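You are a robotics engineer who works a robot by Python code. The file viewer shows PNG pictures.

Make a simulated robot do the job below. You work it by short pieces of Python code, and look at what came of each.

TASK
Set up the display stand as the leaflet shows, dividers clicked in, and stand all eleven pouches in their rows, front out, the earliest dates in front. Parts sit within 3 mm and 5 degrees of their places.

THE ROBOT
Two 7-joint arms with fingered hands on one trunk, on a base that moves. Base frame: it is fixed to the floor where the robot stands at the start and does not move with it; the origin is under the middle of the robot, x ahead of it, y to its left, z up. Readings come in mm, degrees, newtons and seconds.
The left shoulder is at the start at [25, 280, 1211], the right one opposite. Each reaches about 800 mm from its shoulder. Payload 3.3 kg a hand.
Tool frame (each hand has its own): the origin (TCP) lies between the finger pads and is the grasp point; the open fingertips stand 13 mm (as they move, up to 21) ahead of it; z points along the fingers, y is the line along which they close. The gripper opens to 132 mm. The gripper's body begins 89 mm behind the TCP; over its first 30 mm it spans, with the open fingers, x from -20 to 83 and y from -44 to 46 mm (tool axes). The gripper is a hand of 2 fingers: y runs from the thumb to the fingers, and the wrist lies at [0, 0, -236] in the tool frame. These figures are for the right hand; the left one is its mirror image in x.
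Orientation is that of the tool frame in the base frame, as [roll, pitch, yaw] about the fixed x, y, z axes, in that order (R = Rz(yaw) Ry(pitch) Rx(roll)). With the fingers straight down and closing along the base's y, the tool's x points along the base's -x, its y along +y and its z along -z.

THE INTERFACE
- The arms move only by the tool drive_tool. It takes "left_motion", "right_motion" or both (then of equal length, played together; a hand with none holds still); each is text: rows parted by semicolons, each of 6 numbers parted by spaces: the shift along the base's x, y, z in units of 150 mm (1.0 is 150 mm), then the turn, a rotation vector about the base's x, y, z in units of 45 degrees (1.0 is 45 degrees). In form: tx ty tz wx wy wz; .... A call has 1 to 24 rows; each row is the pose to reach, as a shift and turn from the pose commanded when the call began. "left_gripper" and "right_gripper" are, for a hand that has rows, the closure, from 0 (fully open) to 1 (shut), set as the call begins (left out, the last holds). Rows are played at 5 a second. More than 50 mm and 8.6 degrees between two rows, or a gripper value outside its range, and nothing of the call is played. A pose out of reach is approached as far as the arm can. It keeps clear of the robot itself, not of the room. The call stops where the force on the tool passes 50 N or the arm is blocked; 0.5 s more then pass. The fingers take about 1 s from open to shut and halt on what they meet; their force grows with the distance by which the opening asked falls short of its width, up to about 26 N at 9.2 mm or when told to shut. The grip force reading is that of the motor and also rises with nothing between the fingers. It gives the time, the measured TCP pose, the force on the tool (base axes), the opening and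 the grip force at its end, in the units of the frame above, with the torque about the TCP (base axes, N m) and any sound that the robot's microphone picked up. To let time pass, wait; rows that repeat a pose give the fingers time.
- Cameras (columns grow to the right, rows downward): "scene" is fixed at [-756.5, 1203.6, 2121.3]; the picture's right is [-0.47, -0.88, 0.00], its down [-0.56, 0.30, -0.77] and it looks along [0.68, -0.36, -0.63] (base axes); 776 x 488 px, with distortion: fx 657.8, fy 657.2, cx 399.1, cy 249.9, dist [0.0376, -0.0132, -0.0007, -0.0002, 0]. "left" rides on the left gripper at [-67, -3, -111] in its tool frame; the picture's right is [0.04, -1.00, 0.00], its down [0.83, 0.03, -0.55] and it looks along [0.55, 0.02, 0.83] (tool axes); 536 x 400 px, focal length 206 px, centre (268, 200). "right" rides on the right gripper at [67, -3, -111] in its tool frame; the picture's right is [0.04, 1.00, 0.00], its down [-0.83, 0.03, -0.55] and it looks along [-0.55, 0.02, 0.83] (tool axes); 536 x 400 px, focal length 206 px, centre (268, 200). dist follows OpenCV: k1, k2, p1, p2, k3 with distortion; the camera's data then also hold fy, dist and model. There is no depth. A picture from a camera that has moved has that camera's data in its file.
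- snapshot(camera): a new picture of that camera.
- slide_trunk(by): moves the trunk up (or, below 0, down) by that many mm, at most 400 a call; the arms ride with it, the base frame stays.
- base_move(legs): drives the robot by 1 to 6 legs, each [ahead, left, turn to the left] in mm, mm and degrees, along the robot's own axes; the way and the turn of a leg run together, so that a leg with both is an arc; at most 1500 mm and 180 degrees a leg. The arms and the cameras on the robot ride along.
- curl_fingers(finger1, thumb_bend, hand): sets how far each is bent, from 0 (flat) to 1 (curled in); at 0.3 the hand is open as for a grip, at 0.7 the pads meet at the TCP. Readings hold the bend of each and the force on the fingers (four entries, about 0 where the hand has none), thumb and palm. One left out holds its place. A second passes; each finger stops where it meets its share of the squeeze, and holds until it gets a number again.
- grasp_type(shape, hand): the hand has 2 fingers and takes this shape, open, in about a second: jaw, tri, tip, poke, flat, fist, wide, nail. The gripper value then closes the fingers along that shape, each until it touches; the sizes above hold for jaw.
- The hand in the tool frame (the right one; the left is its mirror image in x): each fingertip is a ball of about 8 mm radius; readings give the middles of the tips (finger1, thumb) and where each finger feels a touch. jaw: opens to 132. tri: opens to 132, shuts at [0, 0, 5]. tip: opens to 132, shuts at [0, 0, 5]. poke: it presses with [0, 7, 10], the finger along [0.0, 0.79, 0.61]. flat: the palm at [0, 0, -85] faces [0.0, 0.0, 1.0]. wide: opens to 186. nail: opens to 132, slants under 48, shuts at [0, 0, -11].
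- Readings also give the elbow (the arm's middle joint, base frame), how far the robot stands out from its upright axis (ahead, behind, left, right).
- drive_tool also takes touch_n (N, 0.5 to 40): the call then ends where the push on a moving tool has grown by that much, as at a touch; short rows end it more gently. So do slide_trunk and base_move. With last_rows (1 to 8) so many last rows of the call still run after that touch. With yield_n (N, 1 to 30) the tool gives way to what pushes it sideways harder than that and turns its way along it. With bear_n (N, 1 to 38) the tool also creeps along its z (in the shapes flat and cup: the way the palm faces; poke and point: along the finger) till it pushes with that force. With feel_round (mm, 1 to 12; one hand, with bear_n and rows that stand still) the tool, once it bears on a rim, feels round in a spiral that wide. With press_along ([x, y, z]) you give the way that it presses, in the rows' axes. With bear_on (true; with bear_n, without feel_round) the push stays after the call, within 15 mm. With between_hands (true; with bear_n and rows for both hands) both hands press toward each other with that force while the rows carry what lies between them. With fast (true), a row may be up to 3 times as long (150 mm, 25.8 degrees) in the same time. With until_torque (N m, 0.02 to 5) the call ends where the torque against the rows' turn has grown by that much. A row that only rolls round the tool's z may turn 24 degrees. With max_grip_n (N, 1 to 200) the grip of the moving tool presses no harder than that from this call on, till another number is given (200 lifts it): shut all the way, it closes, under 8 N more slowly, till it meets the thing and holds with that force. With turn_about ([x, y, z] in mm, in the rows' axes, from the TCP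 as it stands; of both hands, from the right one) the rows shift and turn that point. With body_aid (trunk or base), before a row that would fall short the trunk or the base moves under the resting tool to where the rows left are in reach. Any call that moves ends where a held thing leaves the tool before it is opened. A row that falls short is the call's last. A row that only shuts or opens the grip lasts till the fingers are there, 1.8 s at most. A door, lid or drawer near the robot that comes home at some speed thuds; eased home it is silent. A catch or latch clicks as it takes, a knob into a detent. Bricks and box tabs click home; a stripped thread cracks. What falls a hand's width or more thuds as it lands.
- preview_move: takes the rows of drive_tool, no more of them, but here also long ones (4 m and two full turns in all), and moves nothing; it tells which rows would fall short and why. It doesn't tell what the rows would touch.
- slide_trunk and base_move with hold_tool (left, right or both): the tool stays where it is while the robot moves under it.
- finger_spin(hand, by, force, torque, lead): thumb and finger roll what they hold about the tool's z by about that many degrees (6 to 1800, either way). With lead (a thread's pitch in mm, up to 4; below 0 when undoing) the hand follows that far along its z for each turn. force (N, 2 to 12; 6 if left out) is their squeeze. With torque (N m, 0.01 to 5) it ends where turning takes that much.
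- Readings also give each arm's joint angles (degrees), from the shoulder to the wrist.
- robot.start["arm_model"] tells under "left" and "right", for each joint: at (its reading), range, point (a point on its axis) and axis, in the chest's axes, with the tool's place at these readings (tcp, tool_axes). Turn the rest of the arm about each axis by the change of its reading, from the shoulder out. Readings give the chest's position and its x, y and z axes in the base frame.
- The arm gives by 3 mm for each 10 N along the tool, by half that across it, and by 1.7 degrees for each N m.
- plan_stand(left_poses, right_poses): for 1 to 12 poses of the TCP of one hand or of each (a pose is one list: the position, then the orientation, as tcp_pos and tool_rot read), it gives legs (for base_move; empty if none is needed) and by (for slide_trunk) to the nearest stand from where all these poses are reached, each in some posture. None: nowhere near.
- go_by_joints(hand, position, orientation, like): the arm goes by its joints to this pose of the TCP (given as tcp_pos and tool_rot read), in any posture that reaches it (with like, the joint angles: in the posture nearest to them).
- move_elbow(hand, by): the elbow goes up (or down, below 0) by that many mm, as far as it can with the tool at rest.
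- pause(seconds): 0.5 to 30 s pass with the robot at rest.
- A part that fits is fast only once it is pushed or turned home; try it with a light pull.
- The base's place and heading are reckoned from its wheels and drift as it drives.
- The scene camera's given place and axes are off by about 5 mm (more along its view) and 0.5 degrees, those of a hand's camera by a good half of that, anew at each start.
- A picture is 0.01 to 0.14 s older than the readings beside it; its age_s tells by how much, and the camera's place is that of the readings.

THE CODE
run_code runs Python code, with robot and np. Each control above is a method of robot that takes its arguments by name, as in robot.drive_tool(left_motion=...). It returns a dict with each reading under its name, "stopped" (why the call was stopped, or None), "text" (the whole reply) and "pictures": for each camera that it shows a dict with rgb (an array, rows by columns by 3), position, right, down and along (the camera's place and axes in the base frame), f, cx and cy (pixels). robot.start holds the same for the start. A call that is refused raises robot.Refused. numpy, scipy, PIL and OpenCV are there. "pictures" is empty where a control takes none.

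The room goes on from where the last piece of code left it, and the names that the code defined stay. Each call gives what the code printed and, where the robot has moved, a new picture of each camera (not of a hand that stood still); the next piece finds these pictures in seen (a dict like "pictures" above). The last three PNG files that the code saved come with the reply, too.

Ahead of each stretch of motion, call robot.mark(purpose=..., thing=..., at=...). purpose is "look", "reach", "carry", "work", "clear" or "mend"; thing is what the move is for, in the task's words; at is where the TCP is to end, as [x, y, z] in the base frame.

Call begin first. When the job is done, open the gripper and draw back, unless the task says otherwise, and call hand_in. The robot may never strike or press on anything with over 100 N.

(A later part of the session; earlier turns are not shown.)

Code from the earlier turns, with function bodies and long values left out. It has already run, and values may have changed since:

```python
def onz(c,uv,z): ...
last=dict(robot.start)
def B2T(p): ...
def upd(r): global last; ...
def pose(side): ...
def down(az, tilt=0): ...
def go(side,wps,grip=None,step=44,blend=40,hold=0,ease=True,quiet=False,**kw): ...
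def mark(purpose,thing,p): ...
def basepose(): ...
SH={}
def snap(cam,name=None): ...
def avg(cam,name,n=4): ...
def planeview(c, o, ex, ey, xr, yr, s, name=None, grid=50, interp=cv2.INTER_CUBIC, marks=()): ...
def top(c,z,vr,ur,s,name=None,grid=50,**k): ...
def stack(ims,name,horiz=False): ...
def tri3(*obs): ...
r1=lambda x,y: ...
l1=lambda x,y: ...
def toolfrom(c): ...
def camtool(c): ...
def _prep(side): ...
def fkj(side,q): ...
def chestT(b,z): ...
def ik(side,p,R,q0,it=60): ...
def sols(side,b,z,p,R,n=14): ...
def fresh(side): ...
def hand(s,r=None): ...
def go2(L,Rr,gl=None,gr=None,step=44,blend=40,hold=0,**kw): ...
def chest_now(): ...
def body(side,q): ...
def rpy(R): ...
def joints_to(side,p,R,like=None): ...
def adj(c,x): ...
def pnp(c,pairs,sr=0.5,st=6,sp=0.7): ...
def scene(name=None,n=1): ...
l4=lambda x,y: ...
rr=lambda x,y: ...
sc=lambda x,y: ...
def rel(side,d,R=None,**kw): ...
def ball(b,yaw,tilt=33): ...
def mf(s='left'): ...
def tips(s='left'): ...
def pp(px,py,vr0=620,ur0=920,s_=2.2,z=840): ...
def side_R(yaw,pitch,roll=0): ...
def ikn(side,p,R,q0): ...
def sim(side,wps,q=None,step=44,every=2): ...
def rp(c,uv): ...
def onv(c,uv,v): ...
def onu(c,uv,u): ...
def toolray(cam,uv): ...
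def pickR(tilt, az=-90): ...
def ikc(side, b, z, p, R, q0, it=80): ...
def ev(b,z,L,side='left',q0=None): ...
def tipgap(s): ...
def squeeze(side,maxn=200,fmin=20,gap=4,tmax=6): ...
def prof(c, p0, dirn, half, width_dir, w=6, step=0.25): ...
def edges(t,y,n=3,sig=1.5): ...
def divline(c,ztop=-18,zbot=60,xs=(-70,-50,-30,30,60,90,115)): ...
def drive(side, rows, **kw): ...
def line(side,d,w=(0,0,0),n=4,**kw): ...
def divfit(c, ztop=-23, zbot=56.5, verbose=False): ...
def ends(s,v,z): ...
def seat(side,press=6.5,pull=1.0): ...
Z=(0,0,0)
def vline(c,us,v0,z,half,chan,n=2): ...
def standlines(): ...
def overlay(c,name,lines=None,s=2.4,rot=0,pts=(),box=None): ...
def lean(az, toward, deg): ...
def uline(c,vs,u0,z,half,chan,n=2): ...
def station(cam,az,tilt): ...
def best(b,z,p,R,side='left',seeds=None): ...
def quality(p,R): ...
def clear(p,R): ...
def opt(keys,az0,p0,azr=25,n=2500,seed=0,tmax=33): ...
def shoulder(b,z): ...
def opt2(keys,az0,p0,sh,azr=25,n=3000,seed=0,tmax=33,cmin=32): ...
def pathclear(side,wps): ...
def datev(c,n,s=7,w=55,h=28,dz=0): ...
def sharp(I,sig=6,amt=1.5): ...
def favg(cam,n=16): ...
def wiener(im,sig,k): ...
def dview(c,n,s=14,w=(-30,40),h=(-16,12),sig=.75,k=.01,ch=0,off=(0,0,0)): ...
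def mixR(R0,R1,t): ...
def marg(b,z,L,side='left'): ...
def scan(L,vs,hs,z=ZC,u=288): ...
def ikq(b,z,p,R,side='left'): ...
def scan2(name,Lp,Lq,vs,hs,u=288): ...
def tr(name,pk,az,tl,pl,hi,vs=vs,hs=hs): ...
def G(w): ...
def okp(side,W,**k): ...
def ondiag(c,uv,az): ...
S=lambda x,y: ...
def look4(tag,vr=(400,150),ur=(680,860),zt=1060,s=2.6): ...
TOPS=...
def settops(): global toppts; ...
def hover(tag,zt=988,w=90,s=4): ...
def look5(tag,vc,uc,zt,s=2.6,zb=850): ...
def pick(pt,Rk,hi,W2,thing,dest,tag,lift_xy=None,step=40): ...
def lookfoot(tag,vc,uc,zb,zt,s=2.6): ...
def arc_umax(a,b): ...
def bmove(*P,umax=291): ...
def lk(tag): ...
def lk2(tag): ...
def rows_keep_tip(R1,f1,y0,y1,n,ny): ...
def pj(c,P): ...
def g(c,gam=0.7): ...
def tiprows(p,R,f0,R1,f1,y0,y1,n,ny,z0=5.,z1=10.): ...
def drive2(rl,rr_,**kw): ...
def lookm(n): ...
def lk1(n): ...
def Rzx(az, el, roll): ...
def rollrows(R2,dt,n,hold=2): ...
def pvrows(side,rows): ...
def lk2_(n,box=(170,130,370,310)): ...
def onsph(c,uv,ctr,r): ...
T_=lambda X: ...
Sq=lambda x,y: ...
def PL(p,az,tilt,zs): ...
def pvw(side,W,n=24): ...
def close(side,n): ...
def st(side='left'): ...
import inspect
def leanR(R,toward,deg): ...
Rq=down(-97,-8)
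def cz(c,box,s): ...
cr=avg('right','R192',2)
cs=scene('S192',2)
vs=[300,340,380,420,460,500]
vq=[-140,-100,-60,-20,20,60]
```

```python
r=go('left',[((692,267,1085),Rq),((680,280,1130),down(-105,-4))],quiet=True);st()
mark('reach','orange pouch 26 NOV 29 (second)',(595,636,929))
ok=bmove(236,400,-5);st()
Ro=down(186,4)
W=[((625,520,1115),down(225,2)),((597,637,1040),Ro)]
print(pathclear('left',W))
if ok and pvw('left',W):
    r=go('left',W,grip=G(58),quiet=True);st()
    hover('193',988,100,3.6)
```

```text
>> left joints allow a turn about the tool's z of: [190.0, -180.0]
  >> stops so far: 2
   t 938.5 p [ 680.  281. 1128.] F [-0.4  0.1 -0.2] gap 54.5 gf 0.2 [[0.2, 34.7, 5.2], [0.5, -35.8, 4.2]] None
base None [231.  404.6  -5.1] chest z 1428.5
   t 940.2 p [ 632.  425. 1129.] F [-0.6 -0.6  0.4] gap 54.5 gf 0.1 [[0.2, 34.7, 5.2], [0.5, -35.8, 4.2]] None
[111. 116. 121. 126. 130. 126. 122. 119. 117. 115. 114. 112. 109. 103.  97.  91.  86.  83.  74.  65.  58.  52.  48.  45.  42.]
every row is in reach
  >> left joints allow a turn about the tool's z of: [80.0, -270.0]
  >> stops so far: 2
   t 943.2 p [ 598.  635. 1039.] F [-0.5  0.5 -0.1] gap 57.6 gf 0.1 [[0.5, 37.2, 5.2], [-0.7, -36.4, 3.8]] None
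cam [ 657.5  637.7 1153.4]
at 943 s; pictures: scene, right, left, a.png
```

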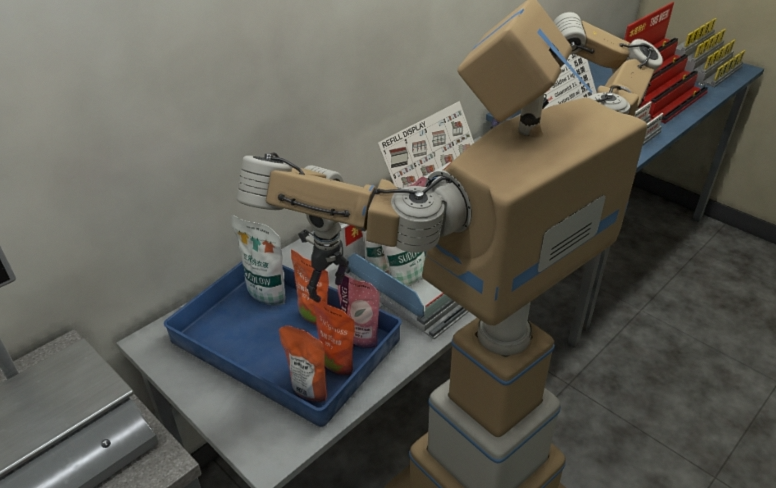

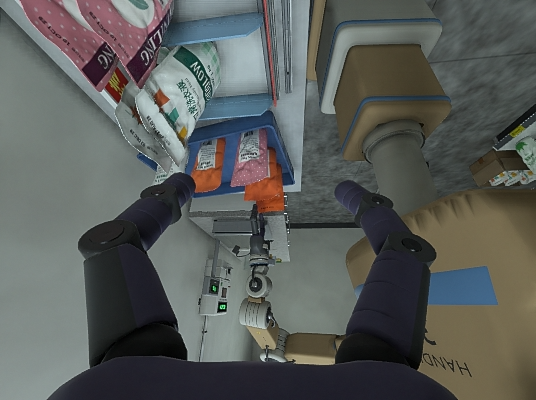

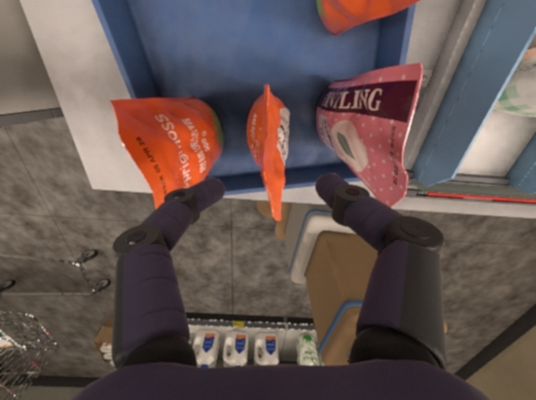

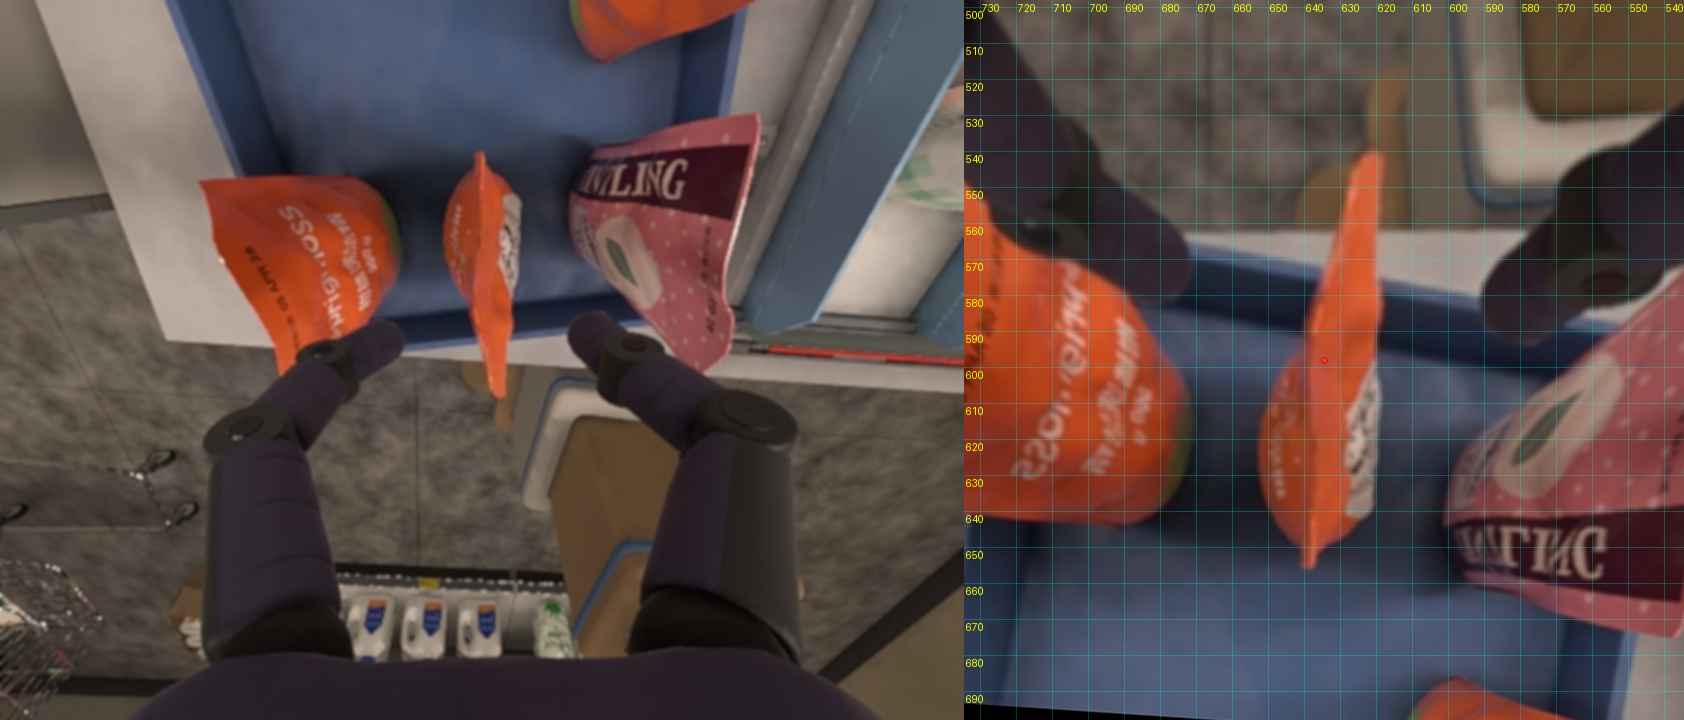

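```python
cl=SH['L193'];cs=SH['S187'];cr=avg('right','R193',3)
P=[onz(cl,(480/1.8-.5,152/1.8-.5),z) for z in(975,988)]+[onz(cl,(500/1.8-.5,398/1.8-.5),z) for z in(975,988)]
print(np.round(P))
stack([overlay(cs,None,[],9,box=(275,265,385,365),pts=P),overlay(cr,None,[],9,box=(220,130,310,230),pts=P)],'a.png',True)
cz(cl,(100,80,230,220),6).rotate(-60,expand=True).save('b.png')
```

```text
[[656. 639. 975.]
 [656. 639. 988.]
 [531. 620. 975.]
 [540. 621. 988.]]
at 943 s; pictures: a.png, b.png
```

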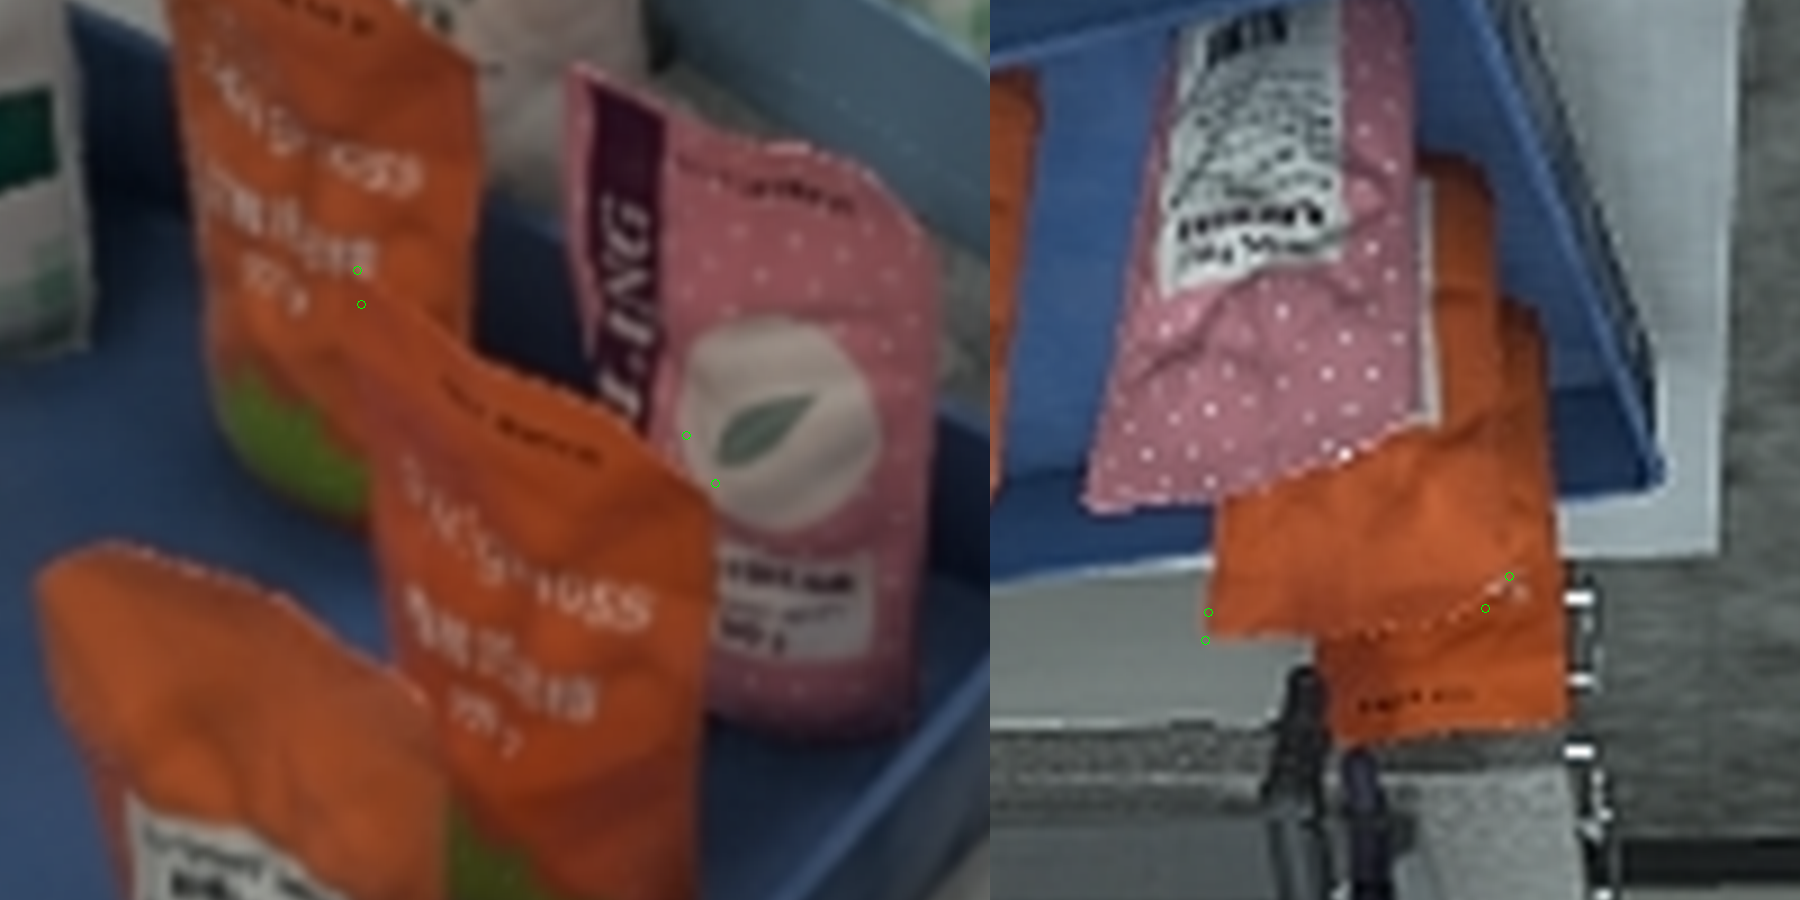

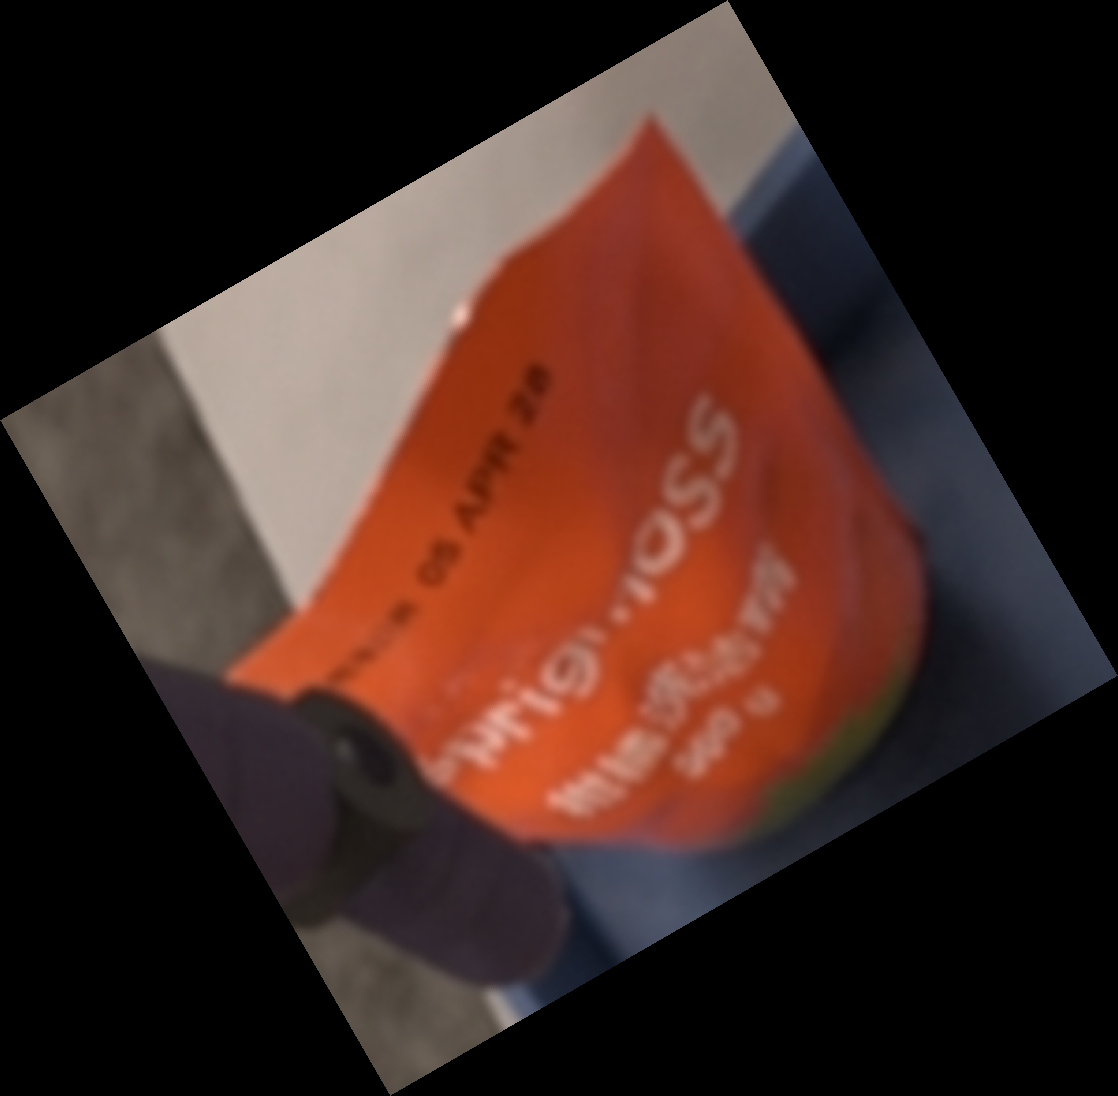

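```python
Ro=down(189,4)
r=go('left',[((594,635,990),Ro),((591,635,926),Ro)],step=20,quiet=True,touch_n=3);st()
if not r['stopped']:
    snap('left','L194')
    close('left',19)
    mark('carry','orange pouch 26 NOV 29 (second)',(716,-36,957))
    r=go('left',[((591,635,975),Ro)],step=12,quiet=True);st()
    cs=scene('S194');stack([cz(cs,(270,220,400,370),5),cz(SH['L194'],(100,0,436,400),1.9)],'a.png',True)
```

```text
>> left joints allow a turn about the tool's z of: [80.0, -290.0]
  >> stops so far: 2
   t 948.1 p [591. 635. 928.] F [ 0.7 -0.5 -0.6] gap 57.6 gf 0.1 [[0.5, 37.2, 5.2], [-0.7, -36.4, 3.8]] None
closed 951.0 gap 1.3 gf 18.9 [[0.4, 8.2, 7.1], [0.7, -9.1, 6.1]] [ 0.1 -0.   1. ]
  >> left joints allow a turn about the tool's z of: [80.0, -270.0]
  >> stops so far: 2
   t 953.2 p [590. 634. 974.] F [ 0.5  0.  -4.5] gap 3.8 gf 19.0 [[-0.2, -4.6, -4.0], [-0.1, -19.3, 9.2]] None
at 953 s; pictures: scene, left, a.png
```

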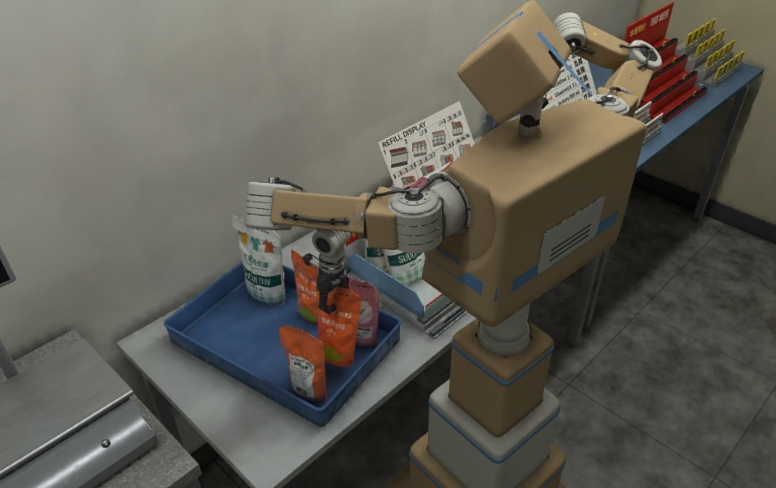

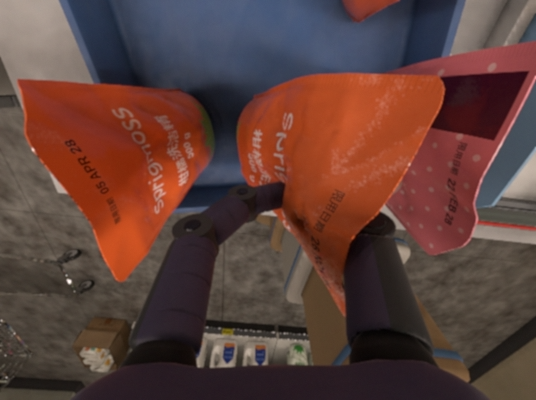

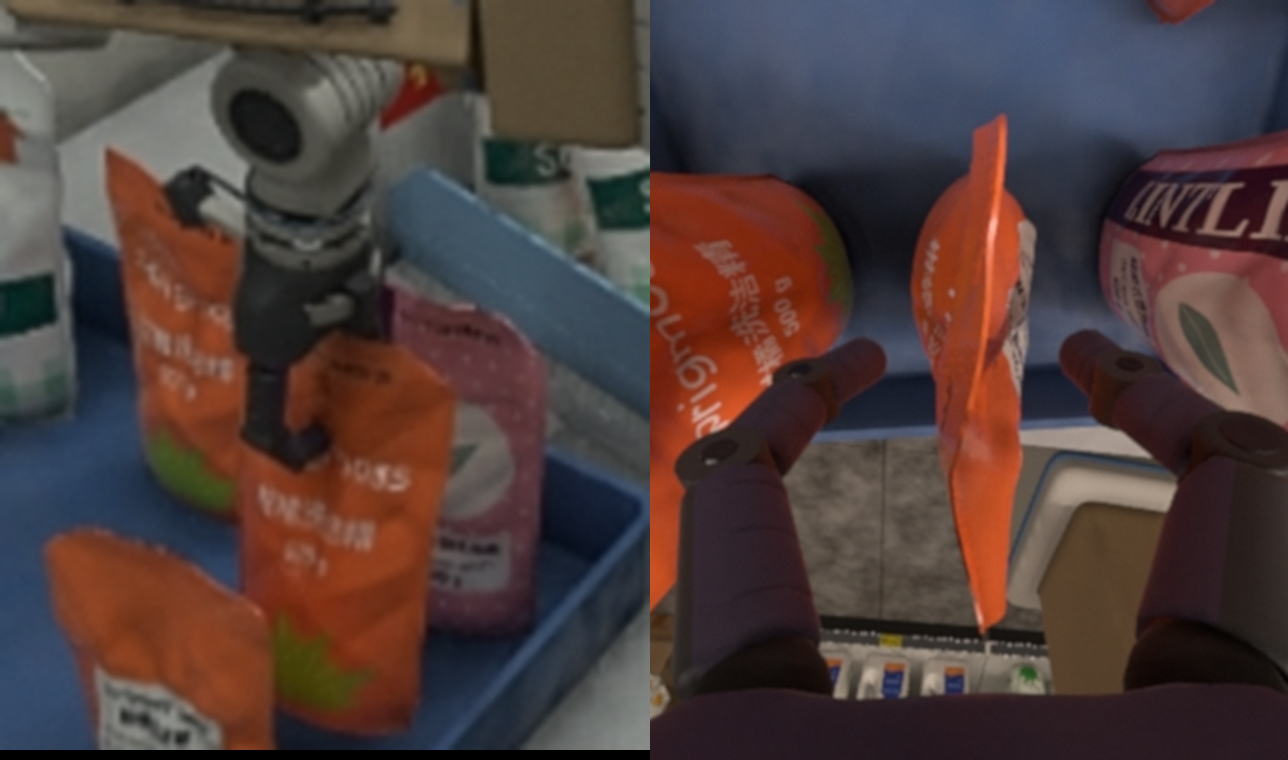

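```python
r=drive('left',[((0,0,4),Z),((0,0,8),Z),((0,0,12),Z),((0,0,16),Z)],max_grip_n=14);st()
r=upd(robot.pause(seconds=0.5));st()
```

```text
>> left joints allow a turn about the tool's z of: [80.0, -270.0]
  >> stops so far: 2
t 957.0 stopped: None {}
left p [588.7 634.5 990.1] z [0.069, 0.013, -0.998] x [-0.986, -0.154, -0.07] F [ 0.7  0.6 -5. ] M [0.09, 0.0, -0.04] w 0.1 gf 14.1 
   q [87.9, 34.6, -122.2, 110.2, -58.6, -16.8, -93.4] elbow [ 541.3  801.8 1401.8]
   t 957.0 p [589. 635. 990.] F [ 0.7  0.6 -5. ] gap 2.0 gf 14.1 [[0.0, -4.5, -1.1], [-0.1, -19.3, 9.2]] None
   t 957.5 p [589. 636. 990.] F [-0.4 -0.5 -4.3] gap 2.0 gf 14.2 [[0.0, -4.5, -1.1], [-0.1, -19.3, 9.2]] None
at 958 s; pictures: scene, left
```

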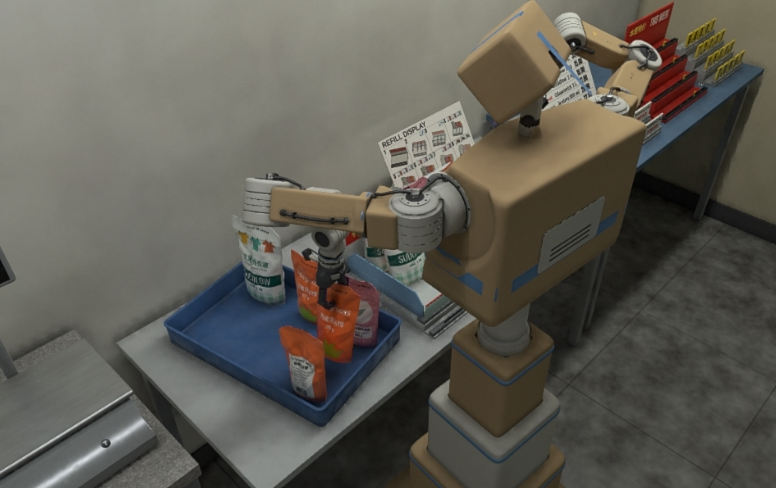

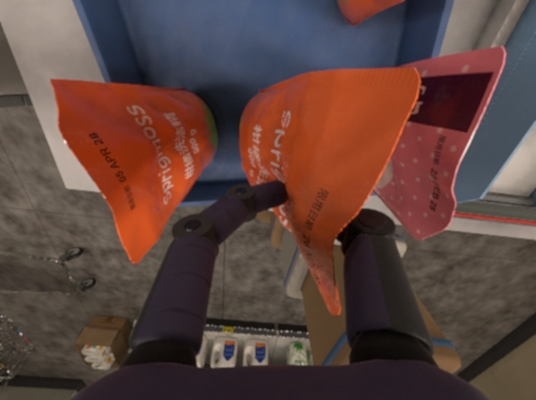

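```python
W=[((589,635,1130),down(192,4)),((590,600,1215),down(222,4))]
if pvw('left',W):
    r=go('left',W,quiet=True,step=36);st()
    b=basepose();p=pose('left')[0]
    for tgt in[(245,-40,-20)]:
        for f in np.linspace(0,1,6):
            bb=b+(np.array(tgt)-b)*f;a=np.radians(bb[2]-b[2]);d=p[:2]-b[:2];print(np.round(bb[:2]+[d[0]*np.cos(a)-d[1]*np.sin(a),d[0]*np.sin(a)+d[1]*np.cos(a)]))
```

```text
every row is in reach
  >> left joints allow a turn about the tool's z of: [130.0, -210.0]
  >> stops so far: 2
   t 960.4 p [ 590.  599. 1214.] F [-0.2 -0.3 -4.7] gap 1.9 gf 13.8 [[0.0, -4.5, -1.1], [-0.3, -18.9, 9.6]] None
[590. 599.]
[602. 491.]
[614. 383.]
[624. 274.]
[633. 165.]
[642.  56.]
at 960 s; pictures: scene, left
```

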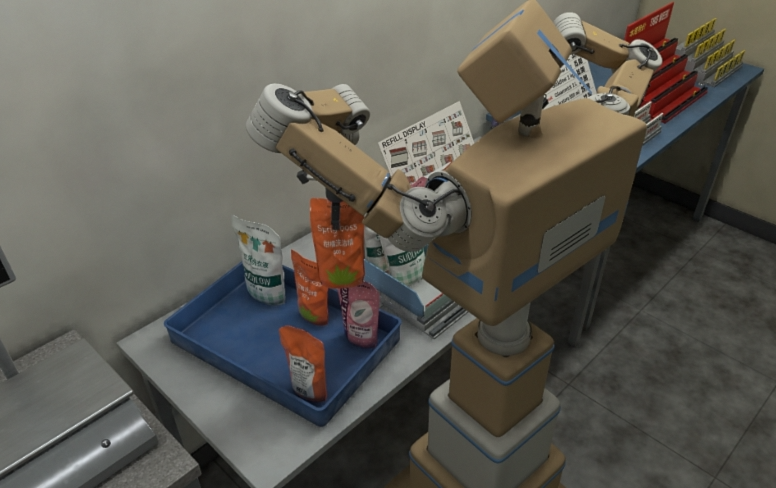

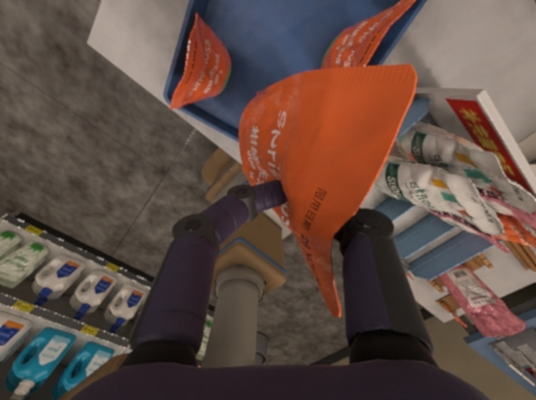

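```python
ok=bmove(245,-40,-20);st()
Ro=down(269,4)
W=[((650,0,1165),down(245,4)),((690,-38,1075),Ro)]
if ok and abs(last['left_ft_force'][2])>2.5 and pvw('left',W):
    r=go('left',W,quiet=True,step=34);st()
    cr=avg('right','R195',3);cs=scene('S195',3);cl=avg('left','L195',2);p=pose('left')[0]
    mk=[(37,877),(-107,877),(p[1],p[2])]
    A=planeview(cr,(p[0]+8,0,0),(0,1,0),(0,0,1),(80,-150),(1150,820),2.6,None,20,marks=mk)
    B=planeview(cs,(p[0]+8,0,0),(0,1,0),(0,0,1),(80,-150),(1150,820),2.6,None,20,marks=mk)
    stack([A,B],'a.png',True)
    stack([top(cl,877,(80,-150),(580,850),3,None,20),top(cl,915,(80,-150),(580,850),3,None,20)],'b.png',True);print(cl['position'],cr['position'])
```

```text
base None [249.6 -38.6 -20.4] chest z 1429.1
   t 966.0 p [ 647.   63. 1214.] F [ 0.6  0.3 -5. ] gap -1.5 gf 13.5 [[0.2, 0.2, 3.3], [0.0, -13.4, 8.2]] None
every row is in reach
  >> left joints allow a turn about the tool's z of: [190.0, -170.0]
  >> stops so far: 2
   t 969.2 p [ 689.  -39. 1074.] F [-0.5 -0.6 -4.3] gap 0.6 gf 14.3 [[0.3, -0.3, 1.6], [0.0, -15.2, 8.9]] None
[ 693.2   19.7 1189.5] [ 374.3 -501.9 1324.4]
at 970 s; pictures: scene, right, left, a.png, b.png
```

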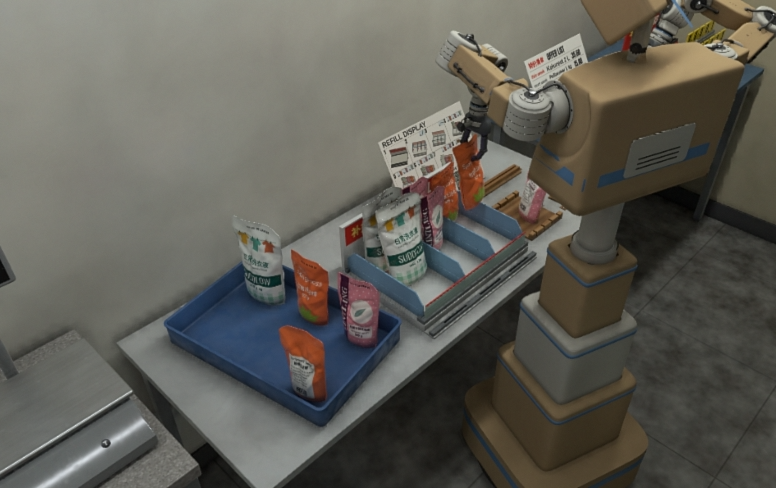

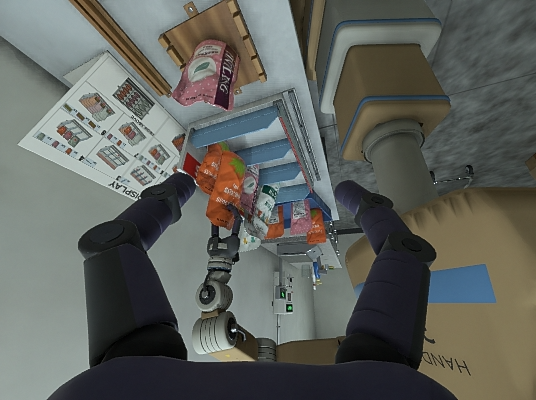

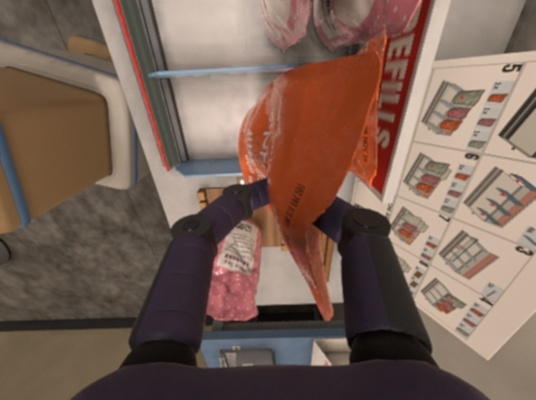

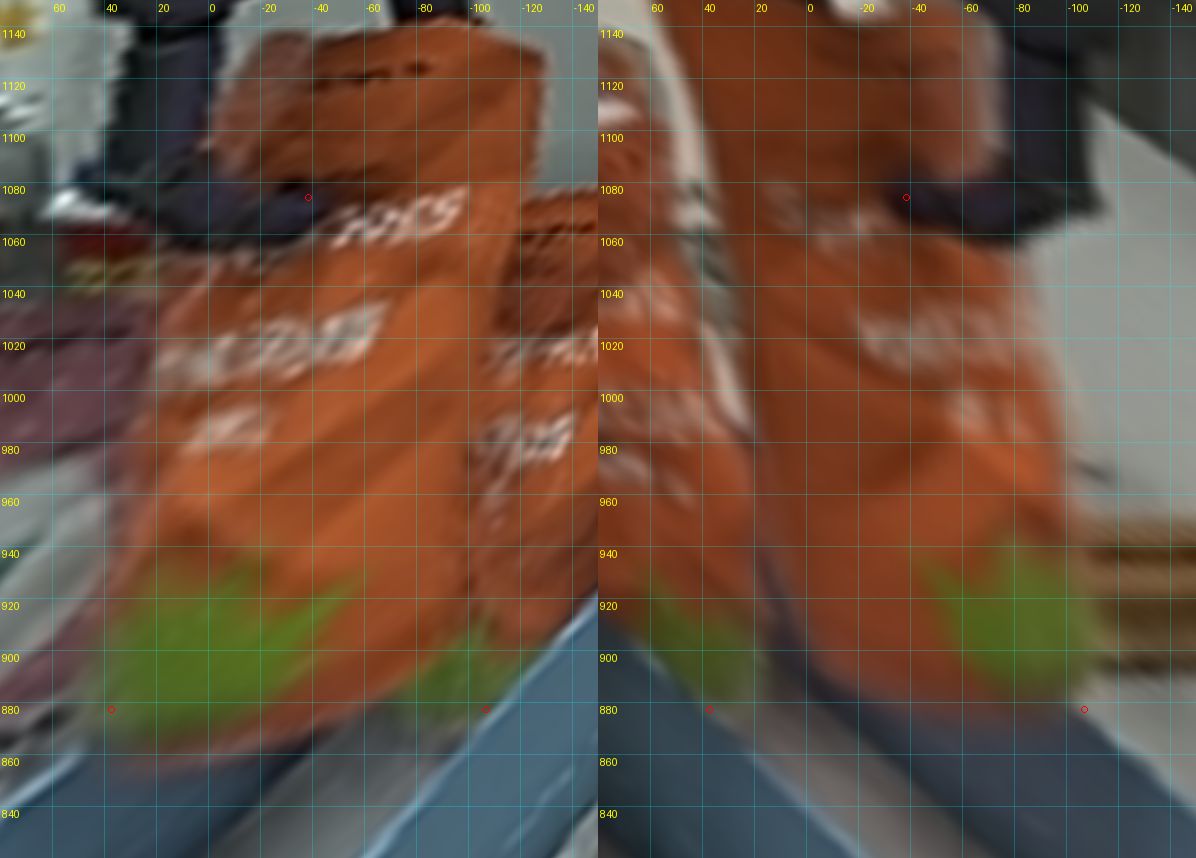

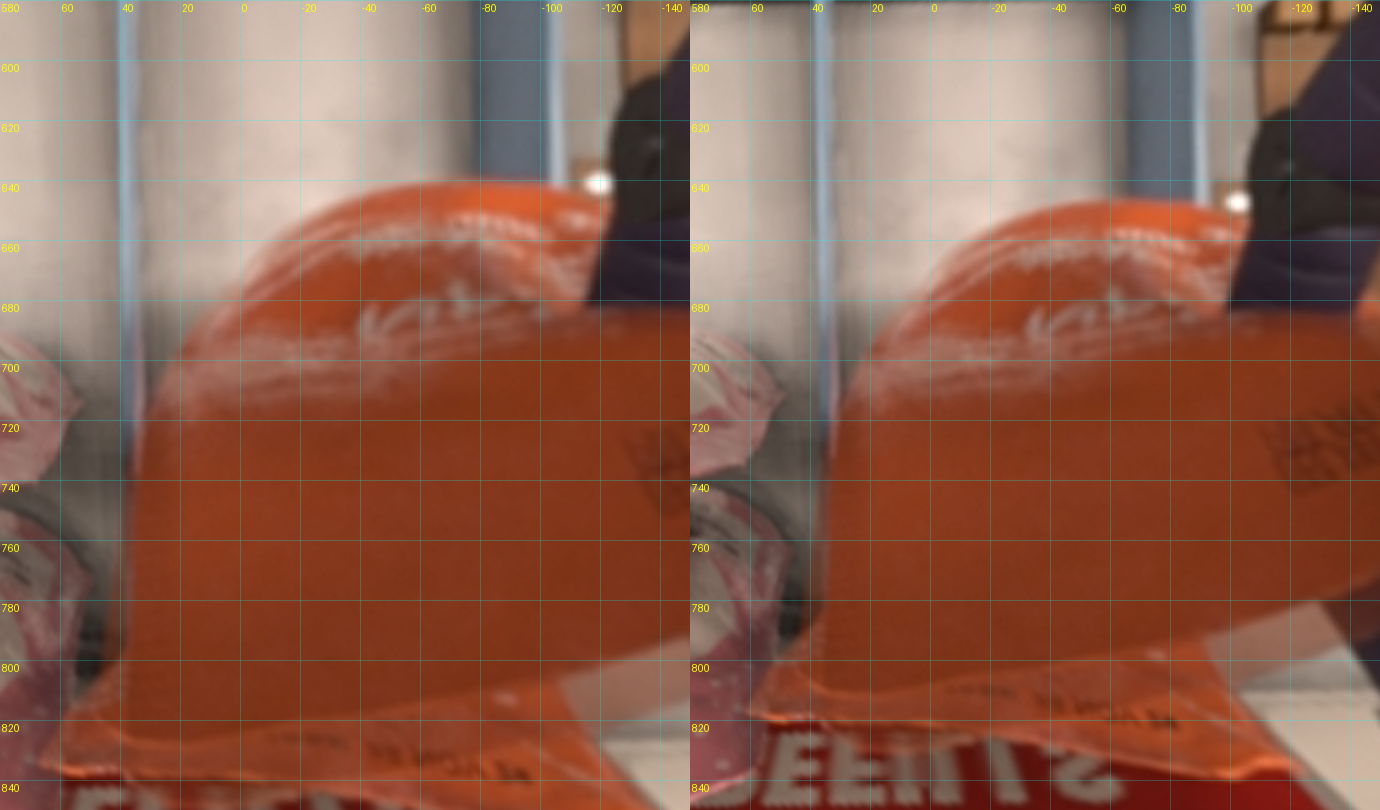

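```python
r=go('left',[((706,-30,1062),Ro),((711,-30,1030),Ro)],step=12,quiet=True,touch_n=2.5);st()
if not r['stopped']:
    r=go('left',[((712,-30,985),Ro)],step=10,quiet=True,touch_n=2.5,ease=False);st()
if not r['stopped']:
    r=drive('left',[((0,0,-4*k),Z) for k in range(1,11)],touch_n=2.5);st()
    r=upd(robot.pause(seconds=0.5));st()
cr=avg('right','R196',2);cs=scene('S196',2)
stack([cz(cr,(170,90,310,250),5.5),cz(cs,(400,130,520,270),6.3)],'a.png',True);
```

```text
>> left joints allow a turn about the tool's z of: [180.0, -190.0]
  >> stops so far: 2
   t 975.2 p [ 711.  -30. 1030.] F [ 0.7  0.5 -4.7] gap -2.1 gf 13.4 [[0.3, -0.3, 1.6], [-0.3, -12.6, 8.0]] None
  >> left joints allow a turn about the tool's z of: [180.0, -190.0]
  >> stops so far: 2
  >> stopped in row 1 (left hand): the force on the tool changed by as much as was asked; the commanded pose now lies on the row's line, as far along as the tool got
   t 976.1 p [ 711.  -30. 1031.] F [-0.1  0.  -5.5] gap 0.4 gf 13.6 [[-0.3, -2.7, 0.0], [-0.8, -16.6, 8.6]] stopped in row 1 (left hand): the force on the tool changed by as much as was asked; the commanded pose now lies on the row's line, as far along as the tool got
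at 976 s; pictures: scene, left, a.png
```

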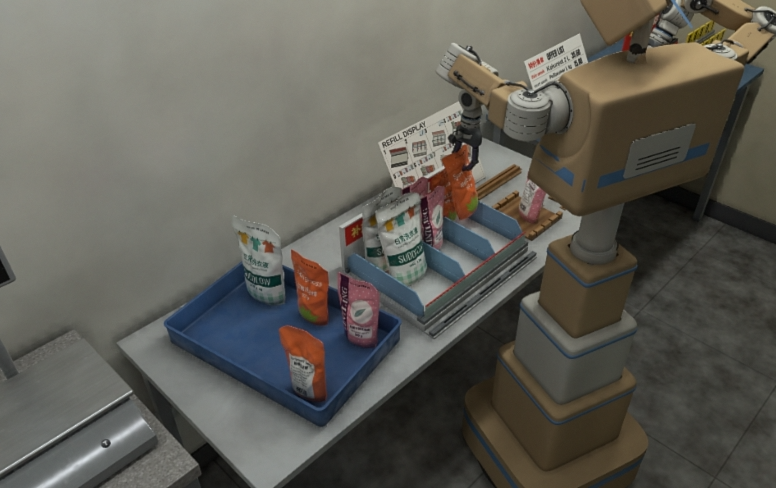

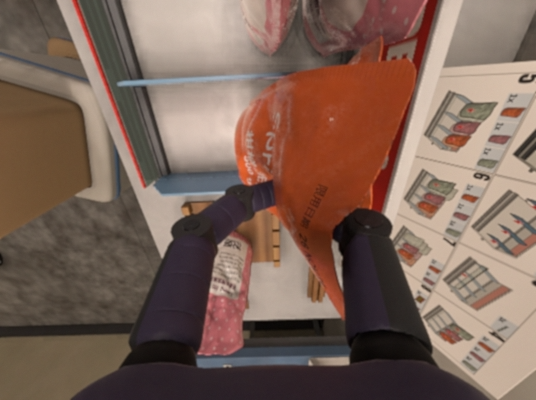

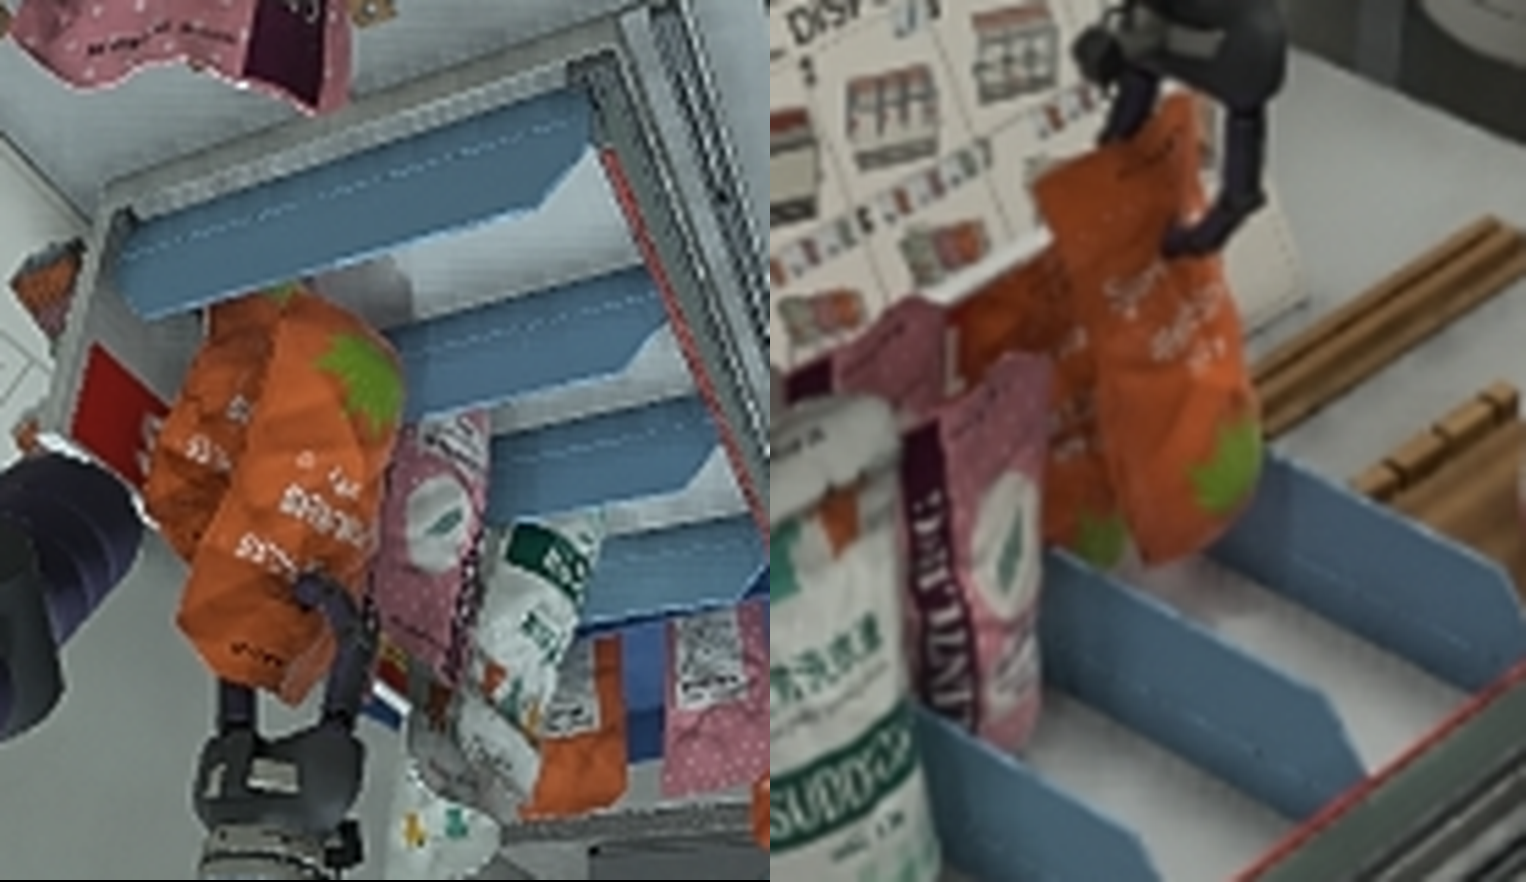

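```python
r=go('left',[((713,-31,985),Ro)],step=12,quiet=True,touch_n=3.5,ease=False);st()
if not r['stopped']:
    r=drive('left',[((0,0,-4*k),Z) for k in range(1,10)],touch_n=3);st()
    r=upd(robot.pause(seconds=0.5));st()
cr=avg('right','R197',2);cs=scene('S197',2)
stack([cz(cr,(170,90,310,250),5.5),cz(cs,(400,130,520,270),6.3)],'a.png',True);
```

```text
>> left joints allow a turn about the tool's z of: [180.0, -200.0]
  >> stops so far: 2
   t 978.7 p [714. -30. 984.] F [-0.3 -0.5 -4.6] gap 0.3 gf 13.7 [[0.2, -2.7, 0.2], [-0.8, -16.6, 8.6]] None
  >> left joints allow a turn about the tool's z of: [170.0, -350.0]
  >> stops so far: 2
  >> stopped in row 9 (left hand): the force on the tool changed by as much as was asked; the commanded pose now lies on the row's line, as far along as the tool got
t 981.3 stopped: stopped in row 9 (left hand): the force on the tool changed by as much as was asked; the commanded pose now lies on the row's line, as far along as the tool got {}
left p [714.4 -30.4 955.2] z [-0.004, 0.066, -0.998] x [-0.019, -0.998, -0.066] F [ 0.9 -0.6 -2.9] M [-0.03, -0.0, -0.01] w 0.1 gf 14.3 
   q [79.5, 0.8, -123.1, 54.1, -60.1, 9.0, -12.1] elbow [ 620.8  105.3 1364.5]
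   t 981.3 p [714. -30. 955.] F [ 0.9 -0.6 -2.9] gap -0.3 gf 14.3 [[0.2, -0.6, 0.8], [-0.6, -14.6, 7.9]] stopped in row 9 (left hand): the force on the tool changed by as much as was asked; the commanded pose now lies on the row's line, as far along as the tool got
   t 981.8 p [715. -30. 955.] F [ 2.8  0.1 -3.5] gap -0.3 gf 14.0 [[0.2, -0.6, 0.8], [-0.6, -14.6, 7.9]] None
at 982 s; pictures: scene, left, a.png
```

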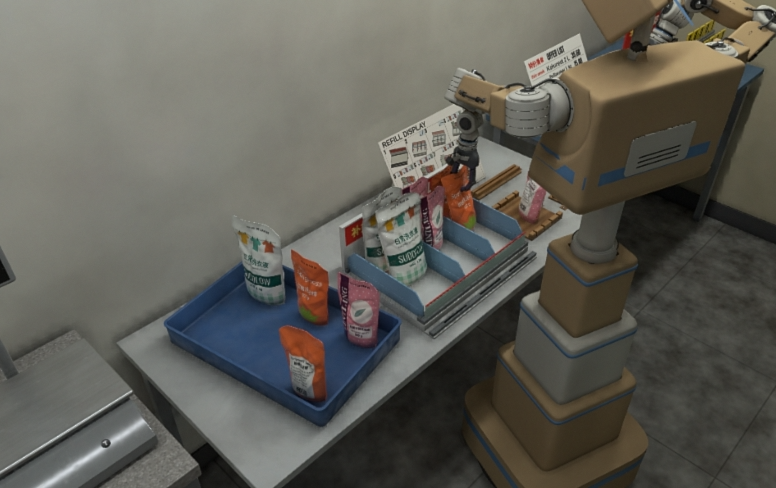

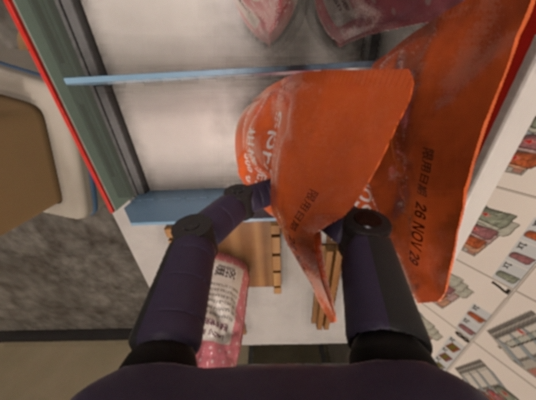

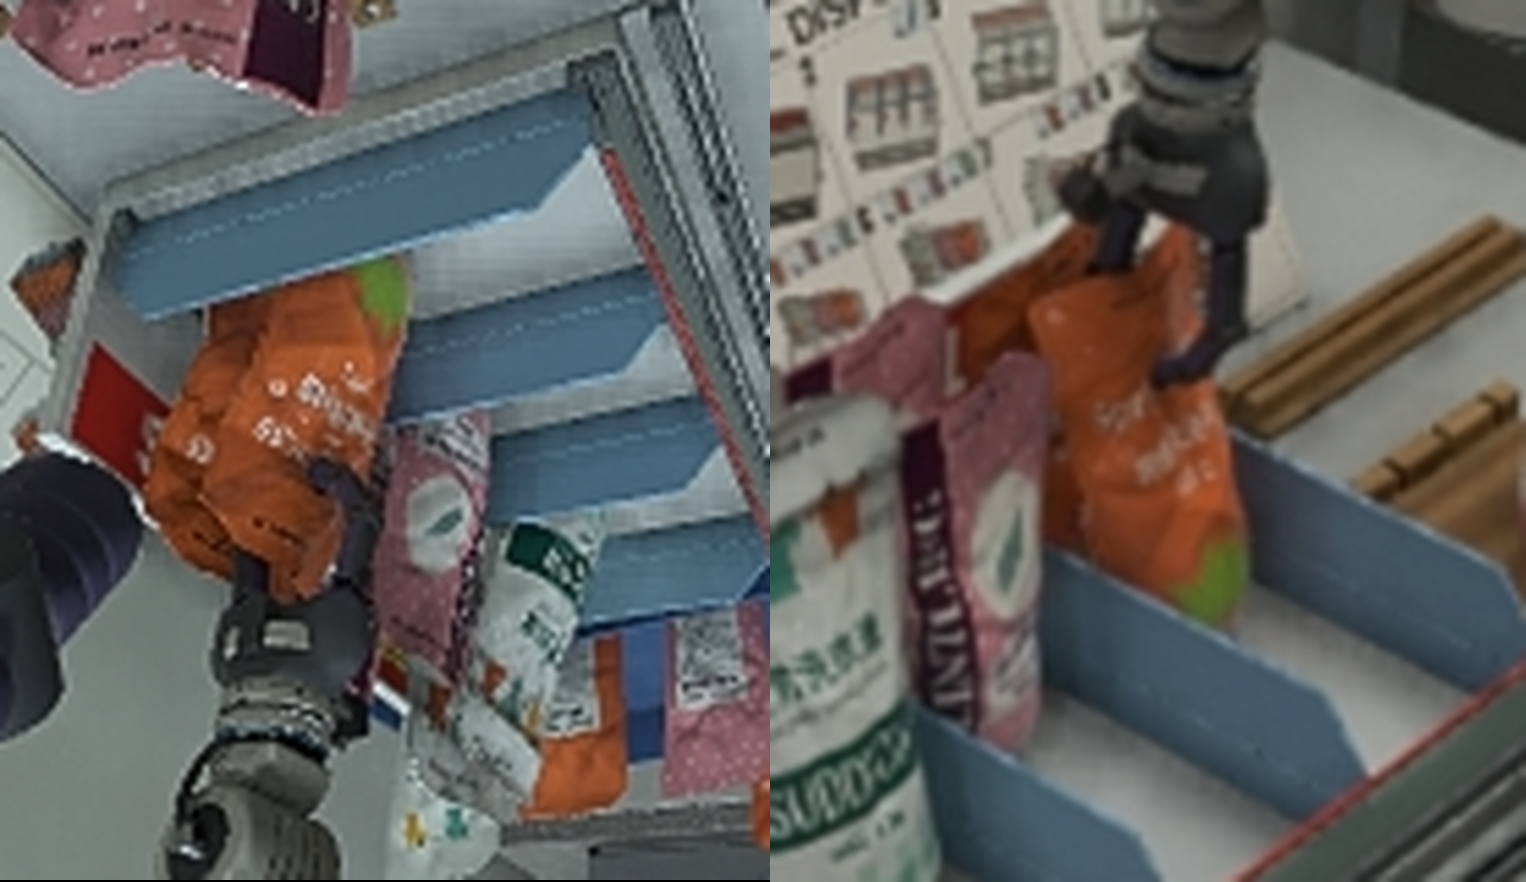

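```python
r=drive('left',[((-1,0,-2),Z),((-2,0,-4),Z)]);st()
mark('clear','orange pouch 26 NOV 29 (second)',(713,-31,1075))
r=drive('left',[((0,0,0),Z),((0,0,1),Z),((0,0,2),Z),((0,0,4),Z),((0,0,6),Z)],left_gripper=G(44));st()
cr=avg('right','R198',2);cs=scene('S198',2)
stack([cz(cr,(170,90,310,250),5.5),cz(cs,(400,130,520,270),6.3)],'a.png',True);
```

```text
>> left joints allow a turn about the tool's z of: [170.0, -350.0]
  >> stops so far: 2
t 985.4 stopped: None {}
left p [711.8 -31.4 951.9] z [-0.004, 0.066, -0.998] x [-0.019, -0.998, -0.066] F [ 0.3 -0.3 -0.6] M [-0.03, -0.01, 0.0] w 0.1 gf 13.5 
   q [79.1, 0.9, -123.2, 54.2, -59.9, 8.7, -12.1] elbow [ 623.2  103.1 1362.9]
   t 985.4 p [712. -31. 952.] F [ 0.3 -0.3 -0.6] gap -2.0 gf 13.5 [[-0.3, -2.2, 1.4], [-0.6, -14.6, 7.9]] None
  >> left joints allow a turn about the tool's z of: [170.0, -350.0]
  >> stops so far: 2
t 988.1 stopped: None {}
left p [711.2 -30.9 956.3] z [-0.006, 0.066, -0.998] x [-0.019, -0.998, -0.066] F [-1.1  0.6  0.5] M [0.04, 0.01, -0.02] w 45.2 gf 0.1 
   q [79.8, 1.3, -122.7, 55.3, -60.4, 8.5, -11.7] elbow [ 625.2  104.3 1370. ]
   t 988.1 p [711. -31. 956.] F [-1.1  0.6  0.5] gap 43.3 gf 0.1 [[-0.4, 28.7, 5.2], [-0.5, -30.6, 3.7]] None
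at 988 s; pictures: scene, left, a.png
```

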